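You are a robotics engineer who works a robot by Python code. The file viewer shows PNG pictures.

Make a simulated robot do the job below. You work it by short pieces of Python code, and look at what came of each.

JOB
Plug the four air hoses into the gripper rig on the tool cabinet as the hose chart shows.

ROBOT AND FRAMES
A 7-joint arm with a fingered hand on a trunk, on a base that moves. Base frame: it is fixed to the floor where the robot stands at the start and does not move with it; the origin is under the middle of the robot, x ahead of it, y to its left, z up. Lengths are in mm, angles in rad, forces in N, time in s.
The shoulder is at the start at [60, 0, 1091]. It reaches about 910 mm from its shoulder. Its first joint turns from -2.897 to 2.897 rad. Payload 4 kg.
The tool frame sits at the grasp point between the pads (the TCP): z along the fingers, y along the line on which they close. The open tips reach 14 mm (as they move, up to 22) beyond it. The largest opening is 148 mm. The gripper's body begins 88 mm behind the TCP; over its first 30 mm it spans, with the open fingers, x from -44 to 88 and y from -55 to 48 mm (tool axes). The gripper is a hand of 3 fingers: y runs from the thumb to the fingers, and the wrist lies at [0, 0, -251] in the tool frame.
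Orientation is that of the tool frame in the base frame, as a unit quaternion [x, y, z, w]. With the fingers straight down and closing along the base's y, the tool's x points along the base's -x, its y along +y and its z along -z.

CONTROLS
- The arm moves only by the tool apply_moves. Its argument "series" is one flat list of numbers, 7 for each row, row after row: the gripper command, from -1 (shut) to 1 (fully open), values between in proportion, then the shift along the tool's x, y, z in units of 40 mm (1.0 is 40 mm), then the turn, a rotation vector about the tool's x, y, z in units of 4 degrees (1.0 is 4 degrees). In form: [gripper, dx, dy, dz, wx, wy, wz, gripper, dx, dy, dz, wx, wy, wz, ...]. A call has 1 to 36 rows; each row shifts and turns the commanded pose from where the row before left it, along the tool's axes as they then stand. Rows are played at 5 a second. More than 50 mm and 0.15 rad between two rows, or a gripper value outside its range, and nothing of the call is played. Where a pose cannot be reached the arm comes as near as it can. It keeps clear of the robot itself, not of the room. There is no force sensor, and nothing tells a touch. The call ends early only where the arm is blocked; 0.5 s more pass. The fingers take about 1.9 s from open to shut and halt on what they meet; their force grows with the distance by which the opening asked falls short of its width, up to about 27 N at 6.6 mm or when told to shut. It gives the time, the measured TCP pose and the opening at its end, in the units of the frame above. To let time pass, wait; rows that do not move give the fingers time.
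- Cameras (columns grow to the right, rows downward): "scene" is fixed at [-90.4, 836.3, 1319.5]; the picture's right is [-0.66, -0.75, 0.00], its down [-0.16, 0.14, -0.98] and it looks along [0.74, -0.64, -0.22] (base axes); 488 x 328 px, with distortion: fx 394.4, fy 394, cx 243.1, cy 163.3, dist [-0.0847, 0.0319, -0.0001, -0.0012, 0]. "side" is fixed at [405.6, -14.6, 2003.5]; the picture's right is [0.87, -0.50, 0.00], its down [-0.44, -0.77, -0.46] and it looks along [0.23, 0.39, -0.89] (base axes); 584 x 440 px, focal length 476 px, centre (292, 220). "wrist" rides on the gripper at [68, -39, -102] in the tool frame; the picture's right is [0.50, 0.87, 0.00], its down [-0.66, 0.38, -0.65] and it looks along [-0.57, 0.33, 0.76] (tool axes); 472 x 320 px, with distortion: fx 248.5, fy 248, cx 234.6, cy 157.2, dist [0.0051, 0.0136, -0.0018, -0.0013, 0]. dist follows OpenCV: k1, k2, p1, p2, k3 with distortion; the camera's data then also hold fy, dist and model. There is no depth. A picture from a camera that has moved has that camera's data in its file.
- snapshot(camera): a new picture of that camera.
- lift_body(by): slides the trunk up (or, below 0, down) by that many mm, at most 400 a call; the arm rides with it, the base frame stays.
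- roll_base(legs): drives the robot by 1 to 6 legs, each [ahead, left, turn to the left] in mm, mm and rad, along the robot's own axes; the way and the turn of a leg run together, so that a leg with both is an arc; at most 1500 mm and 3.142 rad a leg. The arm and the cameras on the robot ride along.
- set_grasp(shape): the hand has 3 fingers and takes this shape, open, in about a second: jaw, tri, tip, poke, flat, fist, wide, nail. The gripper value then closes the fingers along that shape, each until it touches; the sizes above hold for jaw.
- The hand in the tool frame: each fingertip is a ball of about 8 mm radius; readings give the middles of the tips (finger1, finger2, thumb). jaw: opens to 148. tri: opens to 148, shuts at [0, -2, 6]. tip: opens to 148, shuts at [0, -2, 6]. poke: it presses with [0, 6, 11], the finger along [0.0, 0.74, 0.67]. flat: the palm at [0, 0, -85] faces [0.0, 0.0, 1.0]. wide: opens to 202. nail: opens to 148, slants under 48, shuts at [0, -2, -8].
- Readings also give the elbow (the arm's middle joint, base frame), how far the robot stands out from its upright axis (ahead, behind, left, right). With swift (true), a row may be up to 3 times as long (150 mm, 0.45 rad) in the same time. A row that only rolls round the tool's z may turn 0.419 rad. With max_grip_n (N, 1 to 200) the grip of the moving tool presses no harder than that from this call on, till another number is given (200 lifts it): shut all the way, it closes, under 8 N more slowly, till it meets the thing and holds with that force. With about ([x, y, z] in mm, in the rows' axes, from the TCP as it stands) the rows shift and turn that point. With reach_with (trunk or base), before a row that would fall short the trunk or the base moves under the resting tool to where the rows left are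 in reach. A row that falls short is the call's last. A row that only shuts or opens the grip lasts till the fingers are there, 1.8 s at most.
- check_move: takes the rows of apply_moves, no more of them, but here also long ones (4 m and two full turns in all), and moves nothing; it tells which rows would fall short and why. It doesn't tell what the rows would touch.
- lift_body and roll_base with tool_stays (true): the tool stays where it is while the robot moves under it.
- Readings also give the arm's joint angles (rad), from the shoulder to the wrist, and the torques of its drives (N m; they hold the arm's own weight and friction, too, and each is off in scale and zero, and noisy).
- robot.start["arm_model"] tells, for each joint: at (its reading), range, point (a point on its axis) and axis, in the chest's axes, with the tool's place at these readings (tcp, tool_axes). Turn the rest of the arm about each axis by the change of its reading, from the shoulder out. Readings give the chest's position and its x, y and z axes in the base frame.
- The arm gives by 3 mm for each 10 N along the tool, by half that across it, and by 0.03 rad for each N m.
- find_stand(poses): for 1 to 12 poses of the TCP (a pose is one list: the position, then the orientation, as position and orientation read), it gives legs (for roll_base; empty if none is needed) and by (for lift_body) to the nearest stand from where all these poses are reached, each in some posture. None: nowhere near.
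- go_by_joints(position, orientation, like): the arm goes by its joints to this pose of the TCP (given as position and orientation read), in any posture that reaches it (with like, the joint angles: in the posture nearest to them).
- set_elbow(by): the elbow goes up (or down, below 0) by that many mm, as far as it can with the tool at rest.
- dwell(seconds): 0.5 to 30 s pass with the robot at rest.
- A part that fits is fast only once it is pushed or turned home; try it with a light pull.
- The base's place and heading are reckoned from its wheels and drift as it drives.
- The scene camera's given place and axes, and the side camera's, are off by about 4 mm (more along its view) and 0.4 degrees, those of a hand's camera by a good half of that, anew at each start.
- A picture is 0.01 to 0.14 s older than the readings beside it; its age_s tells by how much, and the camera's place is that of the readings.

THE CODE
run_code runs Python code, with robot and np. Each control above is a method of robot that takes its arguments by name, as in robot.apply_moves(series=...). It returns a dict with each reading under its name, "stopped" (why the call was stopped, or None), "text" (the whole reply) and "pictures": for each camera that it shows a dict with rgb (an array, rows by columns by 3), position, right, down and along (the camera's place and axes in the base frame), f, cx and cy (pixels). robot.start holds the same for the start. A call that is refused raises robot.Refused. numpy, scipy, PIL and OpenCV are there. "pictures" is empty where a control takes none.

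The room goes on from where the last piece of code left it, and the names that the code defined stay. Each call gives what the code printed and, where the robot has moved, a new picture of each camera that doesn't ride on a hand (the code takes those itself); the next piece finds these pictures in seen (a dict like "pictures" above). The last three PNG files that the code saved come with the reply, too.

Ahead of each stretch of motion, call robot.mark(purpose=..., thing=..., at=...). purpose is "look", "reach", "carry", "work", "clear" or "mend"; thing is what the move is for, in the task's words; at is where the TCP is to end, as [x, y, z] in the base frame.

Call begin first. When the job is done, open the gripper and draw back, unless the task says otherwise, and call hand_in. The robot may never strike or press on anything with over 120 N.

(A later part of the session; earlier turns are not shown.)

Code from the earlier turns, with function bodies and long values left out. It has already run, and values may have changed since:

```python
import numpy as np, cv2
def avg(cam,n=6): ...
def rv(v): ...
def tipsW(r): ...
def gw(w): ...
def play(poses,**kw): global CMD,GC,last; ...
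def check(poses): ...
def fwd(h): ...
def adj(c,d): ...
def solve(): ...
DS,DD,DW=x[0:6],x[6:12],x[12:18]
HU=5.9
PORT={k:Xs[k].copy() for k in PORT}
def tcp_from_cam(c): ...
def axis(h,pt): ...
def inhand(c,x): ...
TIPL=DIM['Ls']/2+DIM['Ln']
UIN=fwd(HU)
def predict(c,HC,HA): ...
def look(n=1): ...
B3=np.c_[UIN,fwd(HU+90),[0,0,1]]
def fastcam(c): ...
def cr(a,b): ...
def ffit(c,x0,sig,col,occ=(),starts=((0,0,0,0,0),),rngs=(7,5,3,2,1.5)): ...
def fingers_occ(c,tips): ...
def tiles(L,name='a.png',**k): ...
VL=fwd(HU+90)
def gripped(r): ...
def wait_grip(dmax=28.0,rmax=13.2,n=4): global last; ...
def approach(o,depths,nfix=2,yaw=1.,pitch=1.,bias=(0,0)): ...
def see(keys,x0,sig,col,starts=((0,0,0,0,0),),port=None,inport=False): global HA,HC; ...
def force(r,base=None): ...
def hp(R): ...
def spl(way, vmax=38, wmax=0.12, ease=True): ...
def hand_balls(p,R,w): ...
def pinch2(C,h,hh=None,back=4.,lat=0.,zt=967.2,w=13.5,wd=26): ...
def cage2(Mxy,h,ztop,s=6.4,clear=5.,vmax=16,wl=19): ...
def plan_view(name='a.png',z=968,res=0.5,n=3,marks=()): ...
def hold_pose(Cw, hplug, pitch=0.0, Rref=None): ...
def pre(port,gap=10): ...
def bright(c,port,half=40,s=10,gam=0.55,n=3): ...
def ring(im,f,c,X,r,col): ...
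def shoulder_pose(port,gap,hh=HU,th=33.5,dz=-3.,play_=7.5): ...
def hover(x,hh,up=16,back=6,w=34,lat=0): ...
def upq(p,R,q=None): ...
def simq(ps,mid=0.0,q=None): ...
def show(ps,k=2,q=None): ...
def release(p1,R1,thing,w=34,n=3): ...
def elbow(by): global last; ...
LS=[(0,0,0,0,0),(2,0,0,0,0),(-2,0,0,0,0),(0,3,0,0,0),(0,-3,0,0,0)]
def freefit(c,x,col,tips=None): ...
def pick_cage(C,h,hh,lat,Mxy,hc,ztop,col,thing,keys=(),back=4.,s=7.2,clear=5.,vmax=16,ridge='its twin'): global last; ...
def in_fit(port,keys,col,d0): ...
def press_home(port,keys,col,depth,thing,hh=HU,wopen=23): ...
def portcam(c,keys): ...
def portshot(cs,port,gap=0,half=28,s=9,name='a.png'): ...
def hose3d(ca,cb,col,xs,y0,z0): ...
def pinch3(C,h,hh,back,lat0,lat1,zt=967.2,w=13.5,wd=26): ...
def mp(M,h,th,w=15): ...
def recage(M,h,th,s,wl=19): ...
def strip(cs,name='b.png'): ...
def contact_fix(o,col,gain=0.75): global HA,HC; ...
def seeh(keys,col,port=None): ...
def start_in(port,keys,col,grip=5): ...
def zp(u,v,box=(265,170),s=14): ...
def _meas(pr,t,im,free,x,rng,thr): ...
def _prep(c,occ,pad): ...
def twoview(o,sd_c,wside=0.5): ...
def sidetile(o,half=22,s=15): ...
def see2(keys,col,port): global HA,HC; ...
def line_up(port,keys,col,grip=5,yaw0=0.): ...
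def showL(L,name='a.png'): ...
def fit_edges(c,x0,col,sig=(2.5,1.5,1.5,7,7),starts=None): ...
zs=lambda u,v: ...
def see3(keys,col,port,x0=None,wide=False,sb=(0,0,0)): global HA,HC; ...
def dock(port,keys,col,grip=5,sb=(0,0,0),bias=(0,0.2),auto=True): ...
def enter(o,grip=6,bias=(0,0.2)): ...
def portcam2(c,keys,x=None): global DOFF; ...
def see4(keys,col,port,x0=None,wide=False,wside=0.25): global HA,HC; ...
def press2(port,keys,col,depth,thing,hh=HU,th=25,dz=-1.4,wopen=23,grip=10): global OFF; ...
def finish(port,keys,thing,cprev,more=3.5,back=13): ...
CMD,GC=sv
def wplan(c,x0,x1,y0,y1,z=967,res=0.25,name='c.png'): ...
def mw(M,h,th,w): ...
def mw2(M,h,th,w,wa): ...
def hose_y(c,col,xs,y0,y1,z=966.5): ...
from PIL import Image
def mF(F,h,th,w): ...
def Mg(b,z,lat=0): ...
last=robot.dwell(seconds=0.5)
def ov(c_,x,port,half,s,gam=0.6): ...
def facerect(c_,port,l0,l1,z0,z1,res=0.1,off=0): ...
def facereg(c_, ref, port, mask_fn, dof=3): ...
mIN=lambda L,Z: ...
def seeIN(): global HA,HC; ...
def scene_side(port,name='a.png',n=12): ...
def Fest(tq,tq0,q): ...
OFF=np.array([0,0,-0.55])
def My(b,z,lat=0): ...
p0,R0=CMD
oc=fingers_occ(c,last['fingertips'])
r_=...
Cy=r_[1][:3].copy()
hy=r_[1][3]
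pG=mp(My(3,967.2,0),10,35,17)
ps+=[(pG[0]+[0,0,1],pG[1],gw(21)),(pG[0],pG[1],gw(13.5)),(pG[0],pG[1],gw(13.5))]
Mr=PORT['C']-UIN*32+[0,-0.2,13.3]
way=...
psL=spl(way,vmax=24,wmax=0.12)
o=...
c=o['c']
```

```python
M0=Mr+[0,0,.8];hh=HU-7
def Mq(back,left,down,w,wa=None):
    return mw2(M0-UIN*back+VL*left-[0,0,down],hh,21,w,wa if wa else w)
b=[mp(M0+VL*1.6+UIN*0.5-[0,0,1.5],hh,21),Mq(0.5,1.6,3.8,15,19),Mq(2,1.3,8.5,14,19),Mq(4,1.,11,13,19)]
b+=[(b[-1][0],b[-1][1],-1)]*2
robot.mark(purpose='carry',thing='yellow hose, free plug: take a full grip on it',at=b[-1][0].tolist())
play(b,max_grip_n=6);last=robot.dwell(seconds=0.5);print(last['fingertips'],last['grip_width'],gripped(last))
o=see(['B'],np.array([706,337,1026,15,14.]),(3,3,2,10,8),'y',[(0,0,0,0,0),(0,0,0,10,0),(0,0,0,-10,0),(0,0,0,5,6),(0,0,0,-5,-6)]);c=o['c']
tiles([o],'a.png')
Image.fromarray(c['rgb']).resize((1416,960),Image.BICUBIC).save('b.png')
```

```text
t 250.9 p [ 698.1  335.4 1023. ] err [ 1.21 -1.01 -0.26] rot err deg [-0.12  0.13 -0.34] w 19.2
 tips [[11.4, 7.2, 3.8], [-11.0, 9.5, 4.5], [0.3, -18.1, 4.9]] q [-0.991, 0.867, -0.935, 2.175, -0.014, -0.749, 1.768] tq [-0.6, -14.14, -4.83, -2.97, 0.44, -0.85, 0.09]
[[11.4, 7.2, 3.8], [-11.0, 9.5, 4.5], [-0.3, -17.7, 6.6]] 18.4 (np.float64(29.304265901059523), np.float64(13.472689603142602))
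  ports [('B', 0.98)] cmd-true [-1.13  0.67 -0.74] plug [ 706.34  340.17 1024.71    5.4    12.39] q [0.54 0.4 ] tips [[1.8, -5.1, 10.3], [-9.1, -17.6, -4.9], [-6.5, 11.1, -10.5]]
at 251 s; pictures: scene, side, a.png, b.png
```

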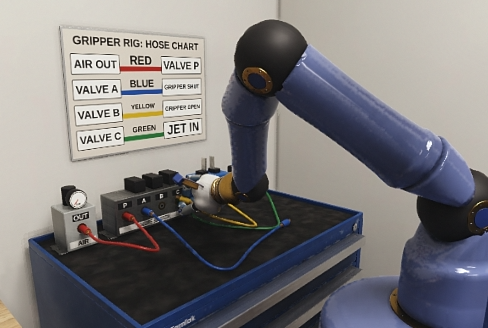

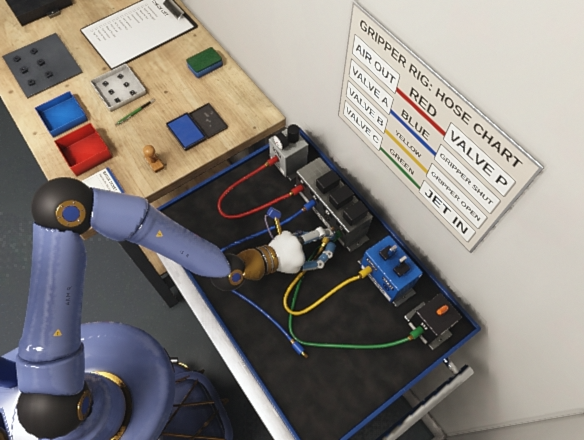

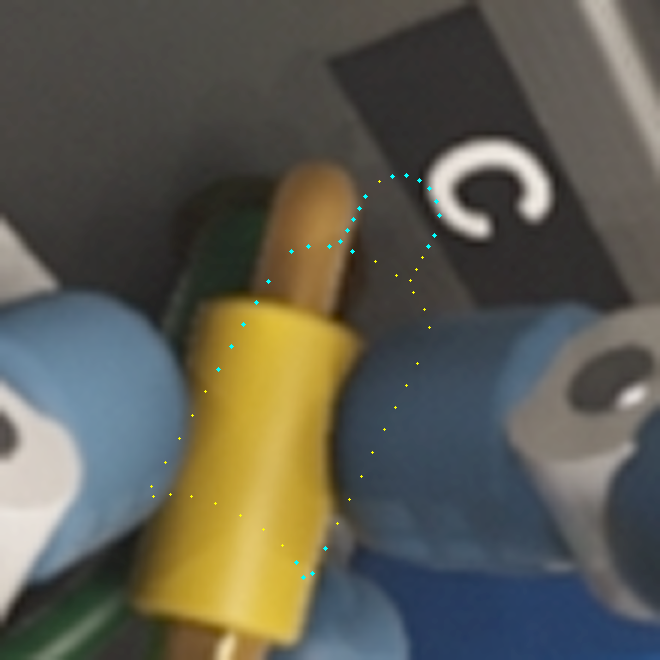

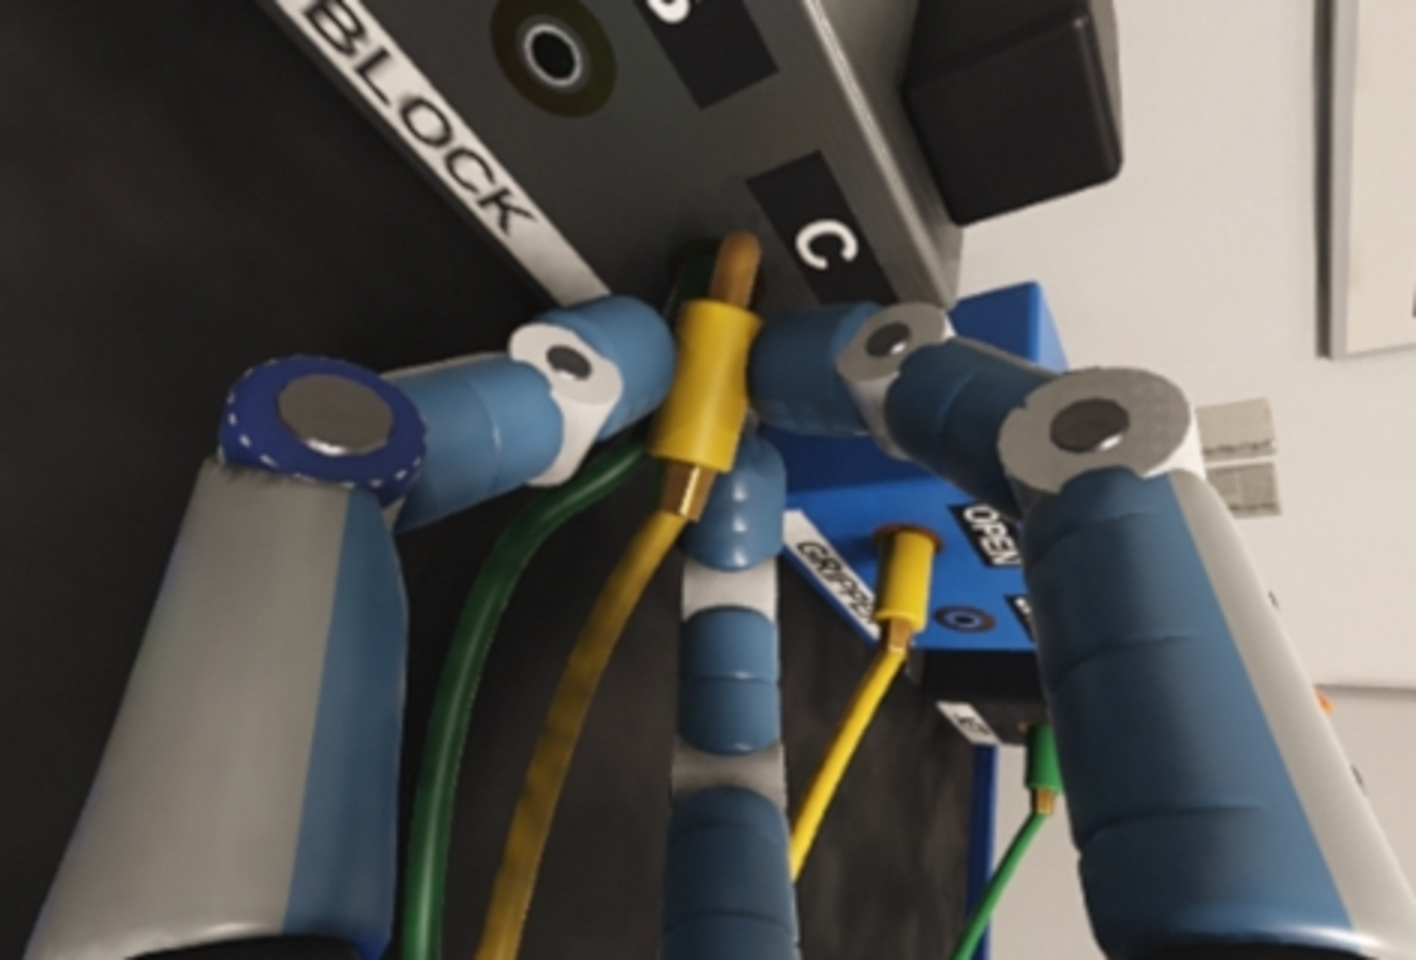

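```python
oc=fingers_occ(c,last['fingertips']);best=None
for h_ in(15,22,30):
    for pt_ in(5,12,20):
        r_=ffit(c,np.array([701,338,1026,h_,pt_]),(4,4,3,12,10),'y',oc[0]+oc[2],[(0,0,0,0,0)],rngs=(7,5,3,2,1.5))
        if best is None or r_[0]>best[0]: best=r_
print(best[:4]);x=best[1]
pt,Rt=tcp_from_cam(c);T=np.array(last['fingertips'])@Rt.T+pt;a=axis(x[3],x[4]);l=fwd(x[3]+90);tp=(T-x[:3])@np.c_[a,l,cr(a,l)];print(tp.round(1),np.hypot(tp[:,1],tp[:,2]))
print(((T-PORT['C'])@B3).round(1))
tiles([dict(c=c,x=x,dr=best[4],port=None)],'a.png')
```

```text
(np.float64(1.8479685955430887), array([ 703.53,  337.64, 1020.08,   29.2 ,   15.77]), array([0.54, 0.36, 0.4 , 0.79, 0.63]), (np.float64(1.0), np.float64(0.9061828176279911)))
[[  5.3  -3.7  14.2]
 [-10.8 -12.1   0.8]
 [  2.4  12.6  -7.9]] [14.68 12.08 14.9 ]
[[-29.7  -1.2  23.4]
 [-37.2 -13.6   6.1]
 [-33.2  15.1   1.3]]
at 251 s; pictures: a.png
```

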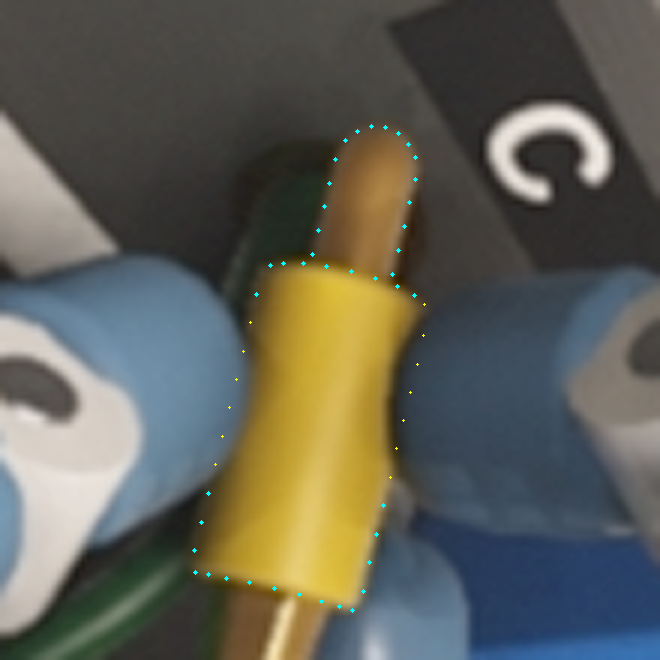

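```python
HC,HA=inhand(c,x+np.r_[-1.2,1,2.2,0,0])
p0,R0=CMD
ps=[(p0+[-0.5,0,3],R0,-1),(p0+[-1.5,0,7],R0,-1),(p0+[-3,1,12],R0,-1)]
robot.mark(purpose='carry',thing='yellow hose, free plug to VALVE B',at=(pre('B',12)).tolist())
play(ps,max_grip_n=7);print(gripped(last))
o=see(['B'],None,(3,3,3,10,8),'y',[(0,0,0,0,0),(0,0,0,-8,0),(0,0,0,-15,0),(0,0,0,-5,-8),(0,0,0,-12,-8)]);c=o['c']
o=contact_fix(o,'y')
tiles([o],'a.png')
Image.fromarray(c['rgb']).resize((1416,960),Image.BICUBIC).save('b.png')
```

```text
t 252.4 p [ 693.2  336.5 1033.6] err [-0.69 -0.91 -1.66] rot err deg [-0.15  0.19 -0.09] w 18.4
 tips [[11.8, 5.9, 4.3], [-10.2, 8.6, 4.9], [-0.3, -17.7, 6.6]] q [-1.023, 0.836, -0.969, 2.19, -0.037, -0.726, 1.777] tq [-0.55, -12.57, -4.72, -3.14, 0.52, -0.87, 0.07]
(np.float64(28.152974976012743), np.float64(13.169099764656377))
  ports [('B', 0.98)] cmd-true [-0.81  0.64 -0.46] plug [ 700.93  338.44 1031.47   31.41   14.86] q [1.   0.82] tips [[5.4, -2.2, 14.1], [-10.6, -10.3, 1.0], [2.6, 13.0, -7.6]]
   ray shift -3.2 -> [ 698.86  339.88 1032.94   28.75   13.2 ] [1.   0.72] [[5.9, -4.4, 12.5], [-9.4, -13.1, -1.1], [2.9, 11.0, -9.0]] None
at 252 s; pictures: scene, side, a.png, b.png
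```

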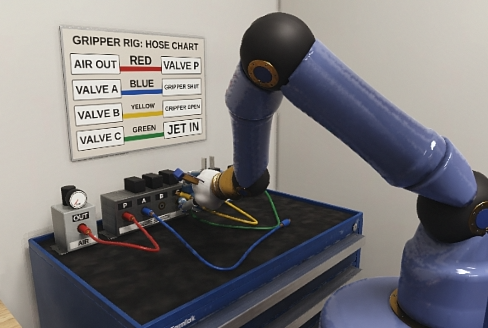

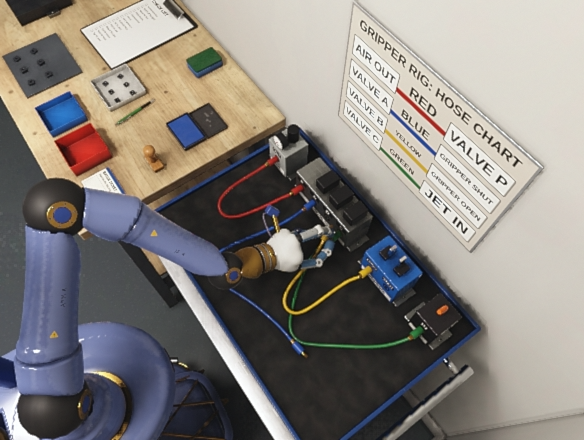

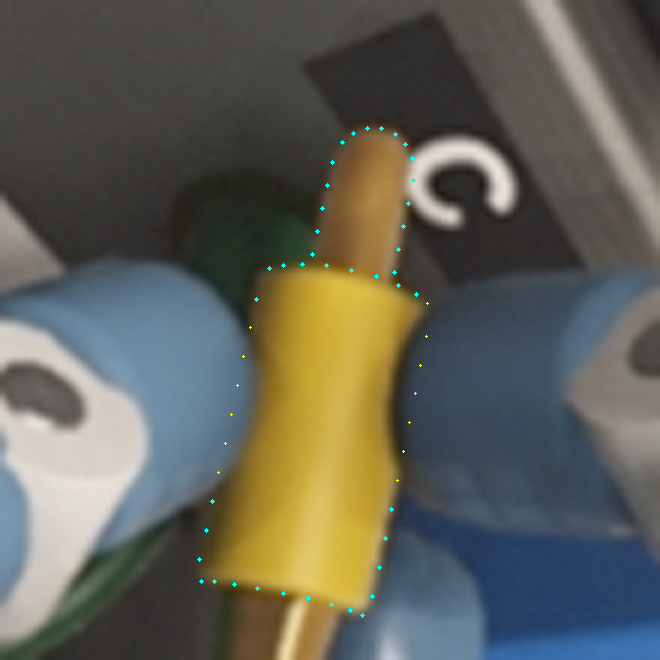

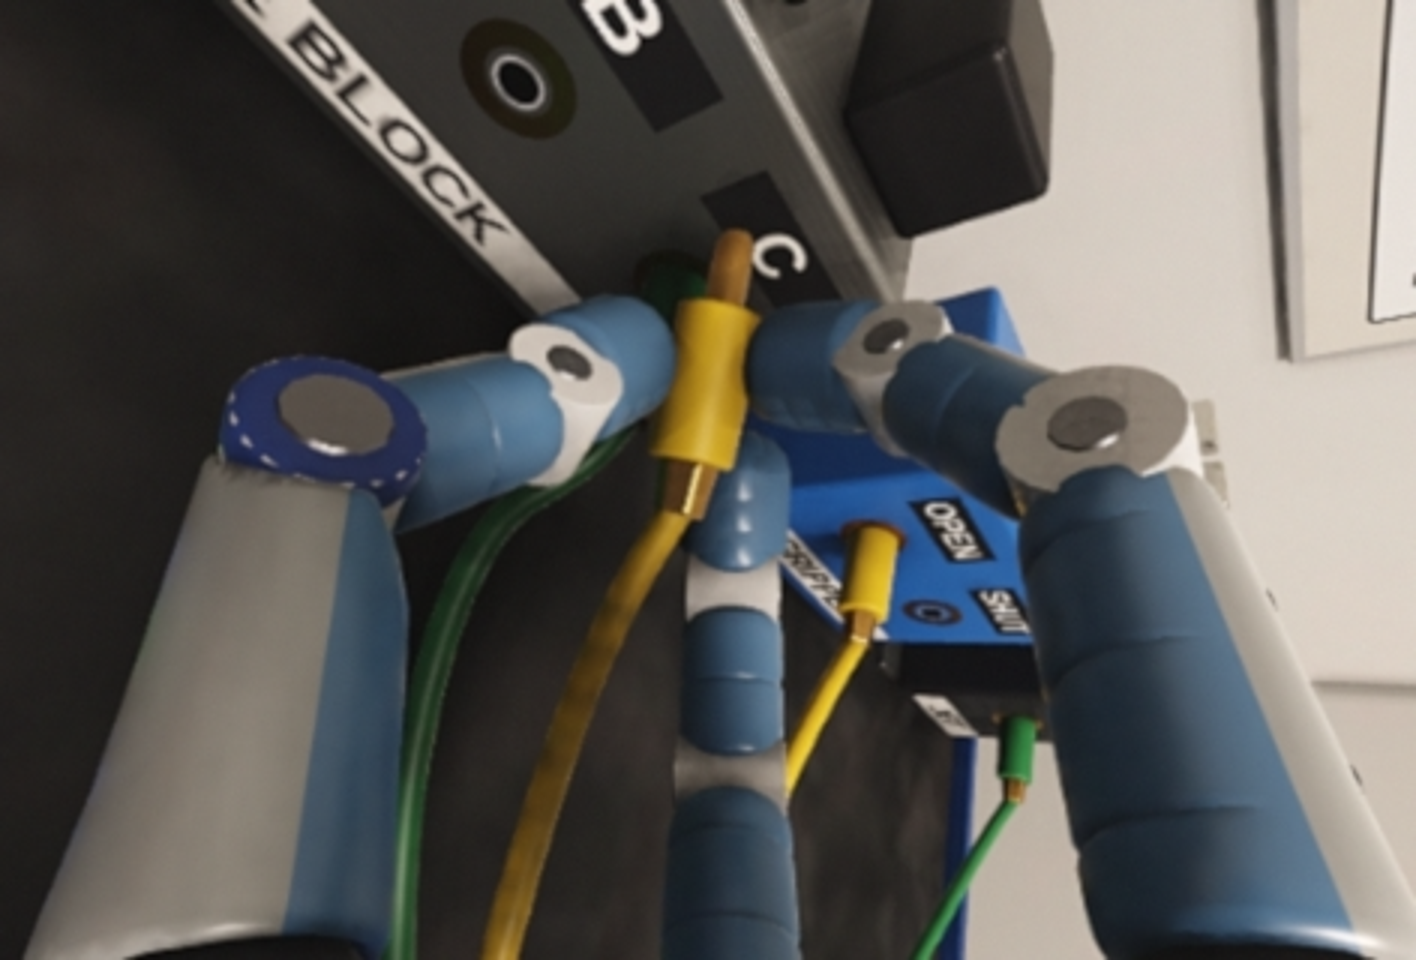

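```python
sd=plan_view('c.png')
o=twoview(o,sd,wside=0.25);HC,HA=inhand(o['c'],o['x'])
def obst():
    L=[]
    for k in('A','C'):
        L+=[np.r_[PORT[k]-UIN*t,7.5] for t in range(3,22,3)]+[np.r_[PORT[k]-UIN*t,5] for t in (28,31)]
    return np.array(L)
hA=np.array([[689.8,434.8,1011.8],[675,434.5,1008],[660,435,1003],[645,436,997],[630,437,990]]);hC=np.array([[700,335.6,1011.8],[690,335,1009],[680,334,1005],[670,331,999],[660,328,992]])
for hpl,pt_ in((6,0),(12,0),(12,-3),(16,0)):
  for gap in(8,-4,-8,-15):
    Ct=PORT['B']-UIN*gap-axis(hpl,pt_)*TIPL
    p,R,g=hold_pose(Ct,hpl,pt_);B=hand_balls(p,R,16);O=obst()
    d=(np.linalg.norm(B[:,None,:3]-O[None,:,:3],axis=2)-B[:,None,3]-O[None,:,3])
    dA=(np.linalg.norm(B[:,None,:3]-hA[None],axis=2)-B[:,None,3]-3.3);dC=(np.linalg.norm(B[:,None,:3]-hC[None],axis=2)-B[:,None,3]-3.3)
    print(hpl,pt_,gap,np.round(hp(R),1),'plugs',d.min().round(1),'A hose',dA.min().round(1),'C hose',dC.min().round(1),'face',(-(B[:,:3]-PORT['B'])@UIN-B[:,3]).min().round(1),B[39].round(0),B[24].round(0),B[-3].round(0))
```

```text
two views [ 697.29  340.87 1033.87   27.92   13.1 ] sd [0.51 0.36 0.4  0.96 0.8 ] [[6.6, -6.0, 11.4], [-8.5, -14.8, -2.3], [3.5, 9.4, -10.1]] None 20
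6 0 8 [-26.6  32.4] plugs 8.5 A hose -5.5 C hose 21.2 face 20.1 [ 662.  439. 1012.   10.] [ 631.  363. 1021.   10.] [ 659.  487. 1100.   22.]
6 0 -4 [-26.6  32.4] plugs -1.9 A hose -8.6 C hose 19.7 face 8.1 [ 674.  440. 1012.   10.] [ 643.  364. 1021.   10.] [ 671.  488. 1100.   22.]
6 0 -8 [-26.6  32.4] plugs -5.0 A hose -6.8 C hose 19.6 face 4.1 [ 678.  441. 1012.   10.] [ 647.  365. 1021.   10.] [ 675.  489. 1100.   22.]
6 0 -15 [-26.6  32.4] plugs -10.4 A hose -11.4 C hose 19.2 face -2.9 [ 685.  442. 1012.   10.] [ 653.  365. 1021.   10.] [ 682.  489. 1100.   22.]
12 0 8 [-20.6  32.4] plugs 14.0 A hose -4.3 C hose 15.3 face 19.2 [ 657.  433. 1012.   10.] [ 634.  353. 1021.   10.] [ 649.  480. 1100.   22.]
12 0 -4 [-20.6  32.4] plugs 4.3 A hose -6.9 C hose 13.3 face 7.2 [ 669.  434. 1012.   10.] [ 646.  355. 1021.   10.] [ 661.  481. 1100.   22.]
12 0 -8 [-20.6  32.4] plugs 1.4 A hose -9.6 C hose 13.5 face 3.2 [ 673.  434. 1012.   10.] [ 650.  355. 1021.   10.] [ 665.  481. 1100.   22.]
12 0 -15 [-20.6  32.4] plugs -4.4 A hose -7.4 C hose 12.7 face -3.8 [ 680.  435. 1012.   10.] [ 657.  356. 1021.   10.] [ 672.  482. 1100.   22.]
12 -3 8 [-21.7  34.9] plugs 13.8 A hose -1.6 C hose 16.0 face 18.5 [ 657.  433. 1015.   10.] [ 634.  354. 1026.   10.] [ 654.  481. 1103.   22.]
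12 -3 -4 [-21.7  34.9] plugs 4.1 A hose -5.7 C hose 14.2 face 6.5 [ 669.  434. 1015.   10.] [ 646.  355. 1026.   10.] [ 666.  482. 1103.   22.]
12 -3 -8 [-21.7  34.9] plugs 1.1 A hose -6.9 C hose 14.0 face 2.5 [ 673.  434. 1015.   10.] [ 650.  355. 1026.   10.] [ 670.  482. 1103.   22.]
12 -3 -15 [-21.7  34.9] plugs -4.5 A hose -6.8 C hose 13.2 face -4.5 [ 680.  435. 1015.   10.] [ 657.  356. 1026.   10.] [ 676.  483. 1103.   22.]
16 0 8 [-16.6  32.4] plugs 17.6 A hose -1.2 C hose 11.4 face 18.4 [ 654.  428. 1012.   10.] [ 636.  347. 1021.   10.] [ 643.  474. 1100.   22.]
16 0 -4 [-16.6  32.4] plugs 8.5 A hose -2.9 C hose 9.3 face 6.4 [ 666.  429. 1012.   10.] [ 648.  349. 1021.   10.] [ 655.  476. 1100.   22.]
16 0 -8 [-16.6  32.4] plugs 5.6 A hose -6.0 C hose 9.1 face 2.4 [ 670.  430. 1012.   10.] [ 652.  349. 1021.   10.] [ 659.  476. 1100.   22.]
16 0 -15 [-16.6  32.4] plugs 0.2 A hose -7.8 C hose 8.6 face -4.6 [ 677.  430. 1012.   10.] [ 659.  350. 1021.   10.] [ 666.  477. 1100.   22.]
at 252 s; pictures: c.png
```

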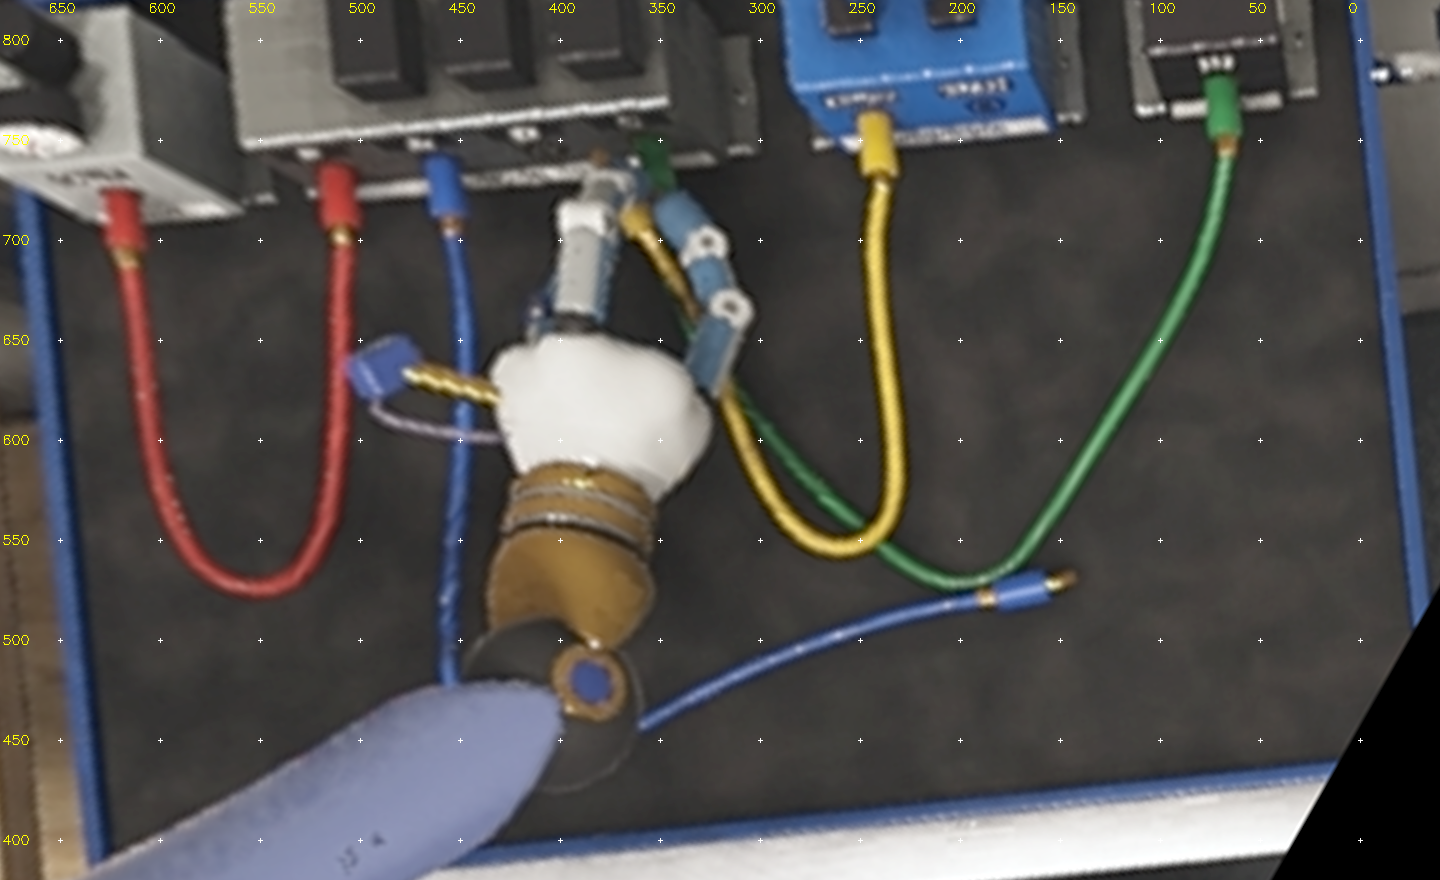

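```python
def hold_roll(Ct,hpl,pt_,roll):
    p,R,g=hold_pose(Ct,hpl,pt_);R1=rv(axis(hpl,pt_)*np.radians(roll))@R
    return np.array(Ct,float)-R1@HC+OFF,R1,g
for roll in (0,10,20,30,40):
  for gap in(8,-8):
    hpl,pt_=8,0
    Ct=PORT['B']-UIN*gap-axis(hpl,pt_)*TIPL
    p,R,g=hold_roll(Ct,hpl,pt_,roll);B=hand_balls(p,R,16);O=obst()
    d=(np.linalg.norm(B[:,None,:3]-O[None,:,:3],axis=2)-B[:,None,3]-O[None,:,3])
    dA=(np.linalg.norm(B[:,None,:3]-hA[None],axis=2)-B[:,None,3]-3.3);dC=(np.linalg.norm(B[:,None,:3]-hC[None],axis=2)-B[:,None,3]-3.3)
    fc=(-(B[:,:3]-PORT['B'])@UIN-B[:,3]);lowb=B[:,2]-B[:,3]<1085
    print(roll,gap,np.round(hp(R),1),'plugs',d.min().round(1),'A hose',dA.min().round(1),'C hose',dC.min().round(1),'face',fc[lowb].min().round(1),B[np.where(lowb)[0][fc[lowb].argmin()]].round(0),'th',B[39].round(0),'f2',B[24].round(0),'cam',B[-3].round(0))
```

```text
0 8 [-24.6  32.4] plugs 10.3 A hose -4.8 C hose 19.4 face 19.8 [ 704.  378. 1024.    8.] th [ 661.  437. 1012.   10.] f2 [ 632.  360. 1021.   10.] cam [ 656.  485. 1100.   22.]
0 -8 [-24.6  32.4] plugs -2.9 A hose -7.9 C hose 17.5 face 3.8 [ 720.  379. 1024.    8.] th [ 676.  439. 1012.   10.] f2 [ 647.  361. 1021.   10.] cam [ 671.  486. 1100.   22.]
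10 8 [-18.5  37.4] plugs 9.6 A hose -0.3 C hose 19.7 face 19.7 [ 705.  375. 1023.    8.] th [ 661.  436. 1022.   10.] f2 [ 632.  358. 1018.   10.] cam [ 658.  468. 1117.   22.]
10 -8 [-18.5  37.4] plugs -2.7 A hose -3.7 C hose 17.5 face 3.7 [ 721.  377. 1023.    8.] th [ 677.  438. 1022.   10.] f2 [ 648.  360. 1018.   10.] cam [ 674.  469. 1117.   22.]
20 8 [-11.   41.2] plugs 11.2 A hose 6.1 C hose 20.8 face 19.7 [ 705.  374. 1021.    8.] th [ 661.  434. 1031.   10.] f2 [ 632.  357. 1015.   10.] cam [ 661.  448. 1131.   22.]
20 -8 [-11.   41.2] plugs 2.2 A hose 2.1 C hose 17.9 face 3.7 [ 721.  375. 1021.    8.] th [ 677.  435. 1031.   10.] f2 [ 648.  359. 1015.   10.] cam [ 677.  450. 1131.   22.]
30 8 [-2.1 43.8] plugs 13.4 A hose 12.4 C hose 21.9 face 19.6 [ 705.  372. 1018.    8.] th [ 662.  429. 1040.   10.] f2 [ 632.  357. 1012.   10.] cam [ 664.  427. 1141.   22.]
30 -8 [-2.1 43.8] plugs 7.5 A hose 9.0 C hose 18.8 face 3.6 [ 721.  374. 1018.    8.] th [ 678.  431. 1040.   10.] f2 [ 648.  359. 1012.   10.] cam [ 680.  428. 1141.   22.]
40 8 [ 7.7 44.7] plugs 16.9 A hose 16.6 C hose 22.1 face 19.6 [ 705.  371. 1016.    8.] th [ 662.  424. 1048.   10.] f2 [ 632.  357. 1009.   10.] cam [ 667.  404. 1147.   22.]
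40 -8 [ 7.7 44.7] plugs 12.1 A hose 15.1 C hose 20.3 face 3.6 [ 721.  373. 1016.    8.] th [ 678.  425. 1048.   10.] f2 [ 648.  359. 1009.   10.] cam [ 683.  405. 1147.   22.]
at 252 s; pictures: none, as the robot has not moved
```

```python
hpl=6
Ct=PORT['B']-UIN*10-axis(hpl,0)*TIPL
way=[hold_roll([693,362,1033],19,8,11),hold_roll(Ct+[-1,-3,8],9,2,22),hold_roll(Ct,hpl,0,26)]
ps=spl(way,vmax=20,wmax=0.1);show(ps,1);check(ps)
O=obst()
print([ (np.linalg.norm((B:=hand_balls(p,R,16))[:,None,:3]-O[None,:,:3],axis=2)-B[:,None,3]-O[None,:,3]).min().round(1) for p,R,g in ps])
robot.mark(purpose='carry',thing='yellow hose, free plug to VALVE B',at=ps[-1][0].tolist())
play(ps,max_grip_n=7);print(gripped(last))
DOFF=None
o=see4([],'y','B',wide=True)
tiles([o],'a.png')
Image.fromarray(o['c']['rgb']).resize((1416,960),Image.BICUBIC).save('b.png')
sd=adj(avg('side',3),DD);sc=adj(avg('scene',6),DS)
Image.fromarray(np.hstack([ov(sd,o['x'],'B',22,15),ov(sc,o['x'],'B',22,15)])).save('c.png')
```

```text
9 rows
[[ 693.23  340.49 1035.23   -1.63   22.42   -1.03    0.81   -0.96    2.18   -0.04   -0.68    1.79    0.    260.99  469.43 1356.08]
 [ 692.03  346.49 1035.03   -2.66   25.2    -1.04    0.78   -0.95    2.16   -0.05   -0.58    1.81    0.    254.81  463.64 1365.78]
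 [ 690.8   353.7  1034.55   -3.87   28.54   -1.04    0.73   -0.93    2.13   -0.05   -0.46    1.84    0.    249.24  456.27 1375.72]
 [ 689.86  360.7  1033.57   -5.04   31.76   -1.03    0.7    -0.9     2.09   -0.04   -0.35    1.88    0.    245.93  449.4  1383.19]
 [ 689.06  367.77 1030.11   -6.27   34.83   -1.02    0.68   -0.88    2.05   -0.03   -0.25    1.91    0.    245.17  445.1  1386.87]
 [ 688.43  374.37 1025.07   -7.37   37.81   -1.01    0.67   -0.84    2.01   -0.     -0.16    1.95    0.    246.8   441.37 1388.63]
 [ 688.25  379.13 1018.94   -7.77   40.78   -0.97    0.66   -0.79    1.97    0.01   -0.09    1.98    0.    251.72  434.12 1390.8 ]
 [ 688.68  380.87 1014.84   -7.77   42.32   -0.93    0.65   -0.75    1.95    0.02   -0.06    2.      0.    255.8   429.31 1391.57]
 [ 689.07  381.16 1012.66   -7.76   42.94   -0.92    0.65   -0.74    1.94    0.03   -0.05    2.01    0.    257.98  427.26 1391.57]]
every row is in reach
fingertips at the last pose, as now bent (base frame): [[701.0, 375.0, 1019.0], [686.0, 371.0, 1002.0], [695.0, 398.0, 1006.0]]
[np.float64(6.6), np.float64(5.2), np.float64(6.5), np.float64(10.3), np.float64(15.4), np.float64(21.6), np.float64(16.2), np.float64(13.1), np.float64(11.9)]
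t 254.7 p [ 691.   381.3 1011.6] err [ 1.93  0.14 -1.06] rot err deg [-0.3   0.23 -0.34] w 18.4
 tips [[11.8, 5.9, 4.3], [-11.3, 10.1, 6.5], [0.4, -17.2, 4.8]] q [-0.925, 0.654, -0.742, 1.937, 0.061, -0.031, 1.976] tq [-0.37, -14.02, -3.04, -5.11, 0.06, -0.88, 0.06]
(np.float64(29.750126050153128), np.float64(13.169099764656377))
    B [-0.05  0.5   0.06] 0.88 1.0 True
  wrist [ 694.22  383.   1009.2    10.63    2.45] [0.92 0.7 ] [-8.49  0.2  -1.37]
   two views [ 694.91  382.14 1007.15   11.86    5.31] sd [0.27 0.31 0.68 0.76 1.29] [[5.4, -8.6, 11.6], [-11.5, -10.7, -4.7], [2.9, 14.7, 0.9]] [-8.05 -0.12 -2.  ] 18
at 255 s; pictures: scene, side, a.png, b.png, c.png
```

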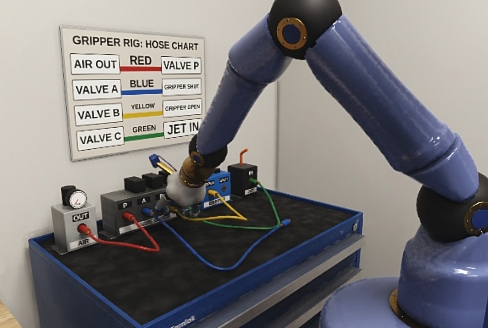

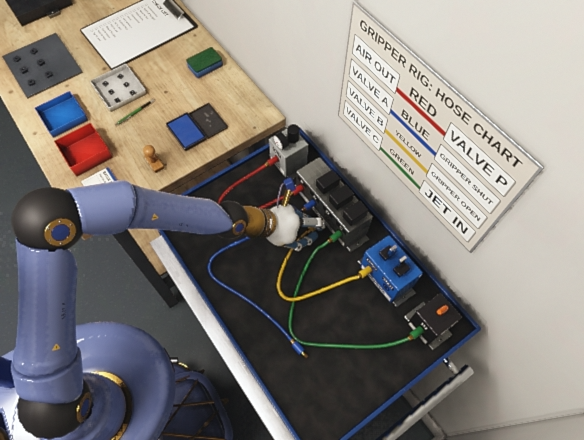

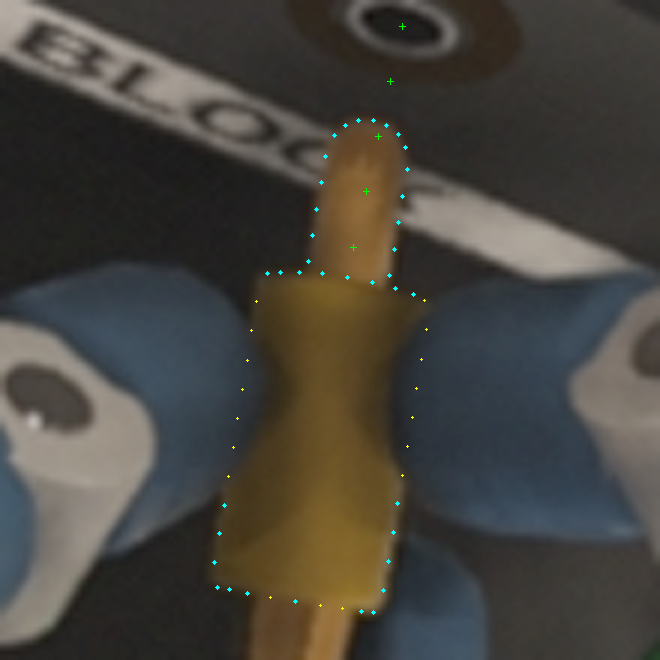

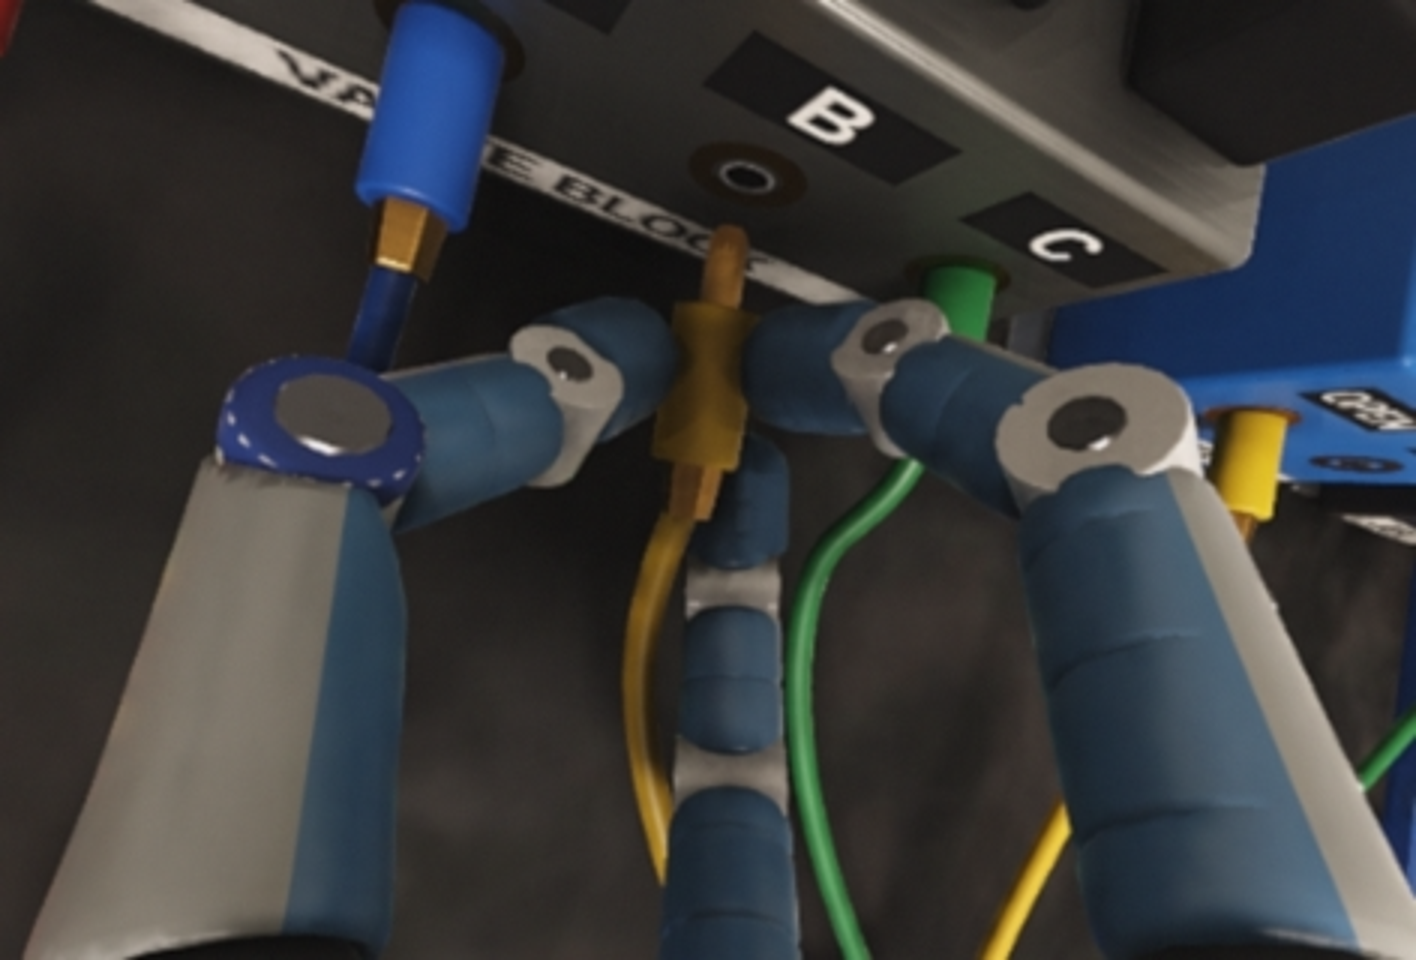

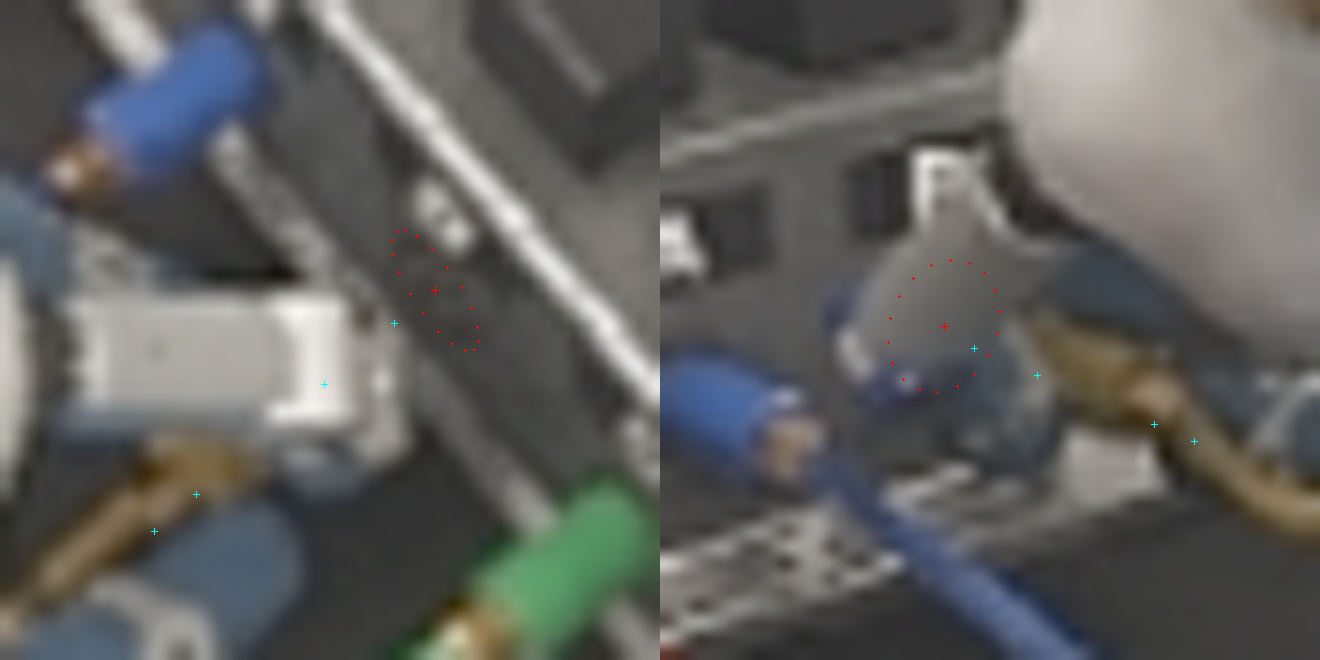

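```python
sc=adj(avg('scene',12),DS);c=o['c']
oc=fingers_occ(c,last['fingertips']);pt,Rt=tcp_from_cam(c);T=np.array(last['fingertips'])@Rt.T+pt
v=o['x'][:3]-c['position'];v/=np.linalg.norm(v);print(v@B3)
res_=[]
for dz in (0,2,4,6):
    for pt_ in(-6,-3,0,3,6):
        x0=o['x'].copy();x0[:3]+=v*dz/v[2];x0[4]=pt_
        r_=ffit(c,x0,(3,3,.05,6,.1),'y',oc[0]+oc[2],[(0,0,0,0,0),(0,0,0,-3,0)],rngs=(3,2,1.5));x=r_[1];a=axis(x[3],x[4])
        dist=np.linalg.norm(np.cross(T-x[:3],a),axis=1);res_.append((dz,pt_,x,r_))
        print(dz,pt_,x.round(1),round(r_[0],2),np.round(r_[3],2),dist.round(1),((x[:3]+a*TIPL-PORT['B'])@B3).round(1))
def scene_rect(sc,port,xs=(),lat=0,gain=170.):
    pr=fastcam(sc)[0];A_,Z_=np.meshgrid(np.arange(15,-85,-0.1),np.arange(25,-25,-0.1));W=PORT[port]+VL*lat+A_[...,None]*UIN+Z_[...,None]*np.array([0,0,1.]);p=pr(W).astype(np.float32)
    vv=cv2.remap(sc['rgb'].astype(np.float32),p[...,0],p[...,1],cv2.INTER_CUBIC);m=(np.clip(vv/gain,0,1)**0.8*255).astype(np.uint8).copy()
    for a in range(-80,15,5):
        for z in(-7.5,0,7.5): cv2.drawMarker(m,(int((15-a)*10),int((25-z)*10)),(255,0,0),0,6)
    return m
Image.fromarray(np.vstack([scene_rect(sc,'B',lat=-3.5),scene_rect(sc,'A')])).save('a.png')
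```

```text
[ 0.2  -0.41 -0.89]
0 -6 [ 694.1  382.  1007.2    6.5   -6. ] 1.53 [1.   0.54] [15.  13.4 15. ] [-8.7 -2.8 -7.6]
0 -3 [ 694.4  382.  1007.2    8.4   -3. ] 1.53 [0.92 0.61] [14.8 12.9 14.9] [-8.3 -1.9 -6.1]
0 0 [ 694.6  382.  1007.2    9.8    0. ] 1.58 [1.   0.58] [14.7 12.5 14.9] [-8.1 -1.2 -4.6]
0 3 [ 694.8  382.1 1007.2   11.     3. ] 1.61 [0.92 0.68] [14.5 12.  14.8] [-8.  -0.6 -3.1]
0 6 [ 694.9  382.2 1007.1   12.3    6. ] 1.69 [1.   0.69] [14.4 11.6 14.7] [-8.1  0.1 -1.7]
2 -6 [ 693.5  382.9 1009.2    6.7   -6. ] 1.55 [0.92 0.63] [14.  15.3 14. ] [-9.3 -1.8 -5.6]
2 -3 [ 693.8  382.9 1009.2    8.2   -3. ] 1.52 [0.92 0.6 ] [13.9 14.8 13.9] [-8.8 -1.1 -4.1]
2 0 [ 694.   382.9 1009.2    9.4    0. ] 1.65 [1.   0.65] [13.7 14.4 13.9] [-8.6 -0.5 -2.6]
2 3 [ 694.2  382.9 1009.1   10.8    3. ] 1.61 [0.92 0.69] [13.6 13.9 13.9] [-8.5  0.2 -1.2]
2 6 [ 694.   383.  1009.1   12.1    6. ] 1.62 [1.   0.62] [13.5 13.4 13.7] [-8.9  0.9  0.3]
4 -6 [ 692.9  383.8 1011.1    6.8   -6. ] 1.55 [0.92 0.64] [13.3 17.2 13.2] [-9.7 -0.8 -3.6]
4 -3 [ 693.3  383.8 1011.1    8.    -3. ] 1.58 [1.   0.58] [13.2 16.8 13.2] [-9.3 -0.2 -2.1]
4 0 [ 693.6  383.8 1011.1    9.4    0. ] 1.67 [1.   0.67] [13.1 16.3 13.2] [-8.9  0.5 -0.6]
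4 3 [ 693.1  383.8 1011.1   10.5    3. ] 1.66 [1.   0.66] [13.  15.9 13.1] [-9.5  1.1  0.8]
4 6 [ 693.2  383.8 1011.1   12.     6. ] 1.61 [1.   0.61] [13.  15.4 13.1] [-9.7  1.8  2.3]
6 -6 [ 692.5  384.7 1013.1    6.6   -6. ] 1.41 [0.92 0.5 ] [12.9 19.1 12.9] [-10.1   0.   -1.6]
6 -3 [ 693.   384.7 1013.2    7.9   -3. ] 1.44 [0.85 0.6 ] [12.8 18.8 12.9] [-9.5  0.7 -0.1]
6 0 [ 692.6  384.7 1013.1    9.3    0. ] 1.46 [0.92 0.54] [12.8 18.3 12.9] [-9.9  1.4  1.4]
6 3 [ 692.2  384.7 1013.1   10.4    3. ] 1.61 [1.   0.62] [12.8 18.  12.8] [-10.4   2.    2.8]
6 6 [ 692.3  384.7 1013.1   11.8    6. ] 1.45 [0.93 0.52] [12.8 17.5 12.8] [-10.4   2.7   4.3]
at 255 s; pictures: a.png
```

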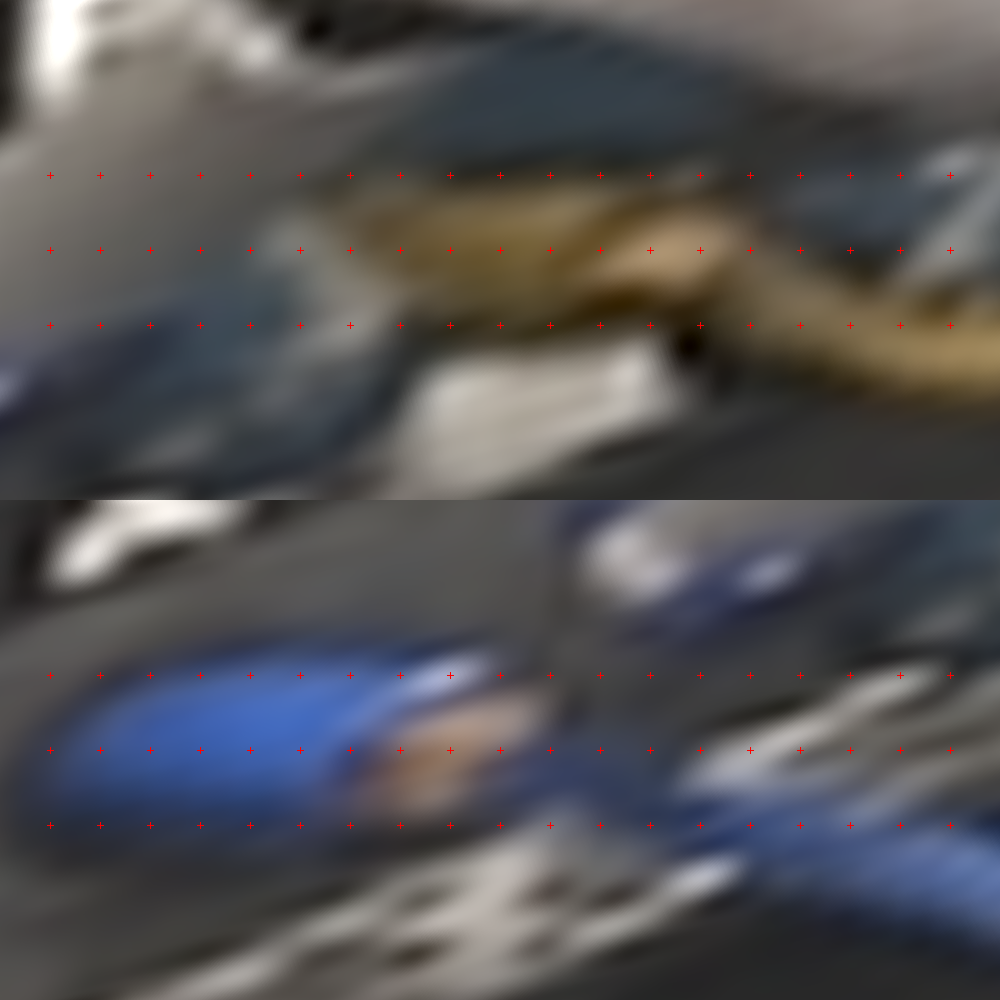

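```python
x=np.array([693.4,384.05,1011.7,9.5,0.3]);o2=dict(o);o2['x']=x
n_=twoview(o2,sd,wside=0.25);n2_=twoview(o2,sc,wside=0.25)
o2['e']=(x[:3]+axis(x[3],x[4])*TIPL-PORT['B'])@B3;print(o2['e']);HC,HA=inhand(c,x)
ps=approach(o2,[-7.5,-5.5,-4,-3.2],nfix=2,yaw=0.6,pitch=0)
play(ps);print(gripped(last))
def seeB():
    global HC,HA
    c0=look(2);x0=predict(c0,HC,HA);oc=fingers_occ(c0,last['fingertips'])
    s=ffit(c0,x0,(3,3,.1,6,.2),'y',oc[0]+oc[2],[(0,0,0,0,0),(0,0,0,-2,0),(0,0,0,2,0),(-2,0,0,0,0)],rngs=(3,2,1.5))
    c=portcam2(c0,['B'],s[1]);x=s[1]+np.r_[c['position']-c0['position'],0,0]
    o=dict(c=c,x=x,dr=s[4],port='B',qual=s[3]);o['e']=(x[:3]+axis(x[3],x[4])*TIPL-PORT['B'])@B3;print(x,np.round(s[3],2),'e',o['e'],'DOFF',DOFF);HC,HA=inhand(c,x)
    tiles([o],'b.png',half=70,s=6);return o
o=seeB()
sd=adj(avg('side',3),DD);sc=adj(avg('scene',12),DS)
Image.fromarray(np.hstack([ov(sd,o['x'],'B',22,15),ov(sc,o['x'],'B',22,15)])).save('c.png')
Image.fromarray(np.vstack([scene_rect(sc,'B',lat=-1),scene_rect(sc,'A')])).save('a.png')
```

```text
two views [ 694.77  382.28 1007.47   11.53    5.  ] sd [0.28 0.31 0.7  0.77 1.31] [[5.5, -8.8, 11.3], [-11.3, -11.0, -5.1], [2.9, 14.5, 0.6]] [-8.14 -0.13 -1.84] 19
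   two views [ 693.93  383.3  1010.07   10.23    1.55] sd [0.27 0.32 0.66 0.72 1.18] [[5.6, -9.8, 9.0], [-10.2, -12.4, -8.4], [3.1, 13.4, -1.8]] [-8.72  0.34 -0.95] 38
[-9.14  0.78  0.06]
t 255.9 p [ 696.7  381.2 1011.5] err [ 1.94 -1.   -1.1 ] rot err deg [-0.13  0.36  0.01] w 18.6
 tips [[11.8, 5.9, 4.3], [-11.3, 10.1, 6.5], [0.4, -17.2, 4.8]] q [-0.941, 0.688, -0.764, 1.901, 0.089, 0.002, 1.997] tq [-0.86, -14.62, -3.57, -4.73, 0.05, -0.88, 0.11]
(np.float64(29.750126050153128), np.float64(13.169099764656377))
    B [ 0.01 -0.06 -1.06] 0.89 0.83 True
[ 699.89  384.82 1011.77    7.78    0.14] [0.92 0.66] e [-2.56  0.02  0.05] DOFF [ 1.34 -0.91  0.52]
at 256 s; pictures: scene, side, b.png, c.png, a.png
```

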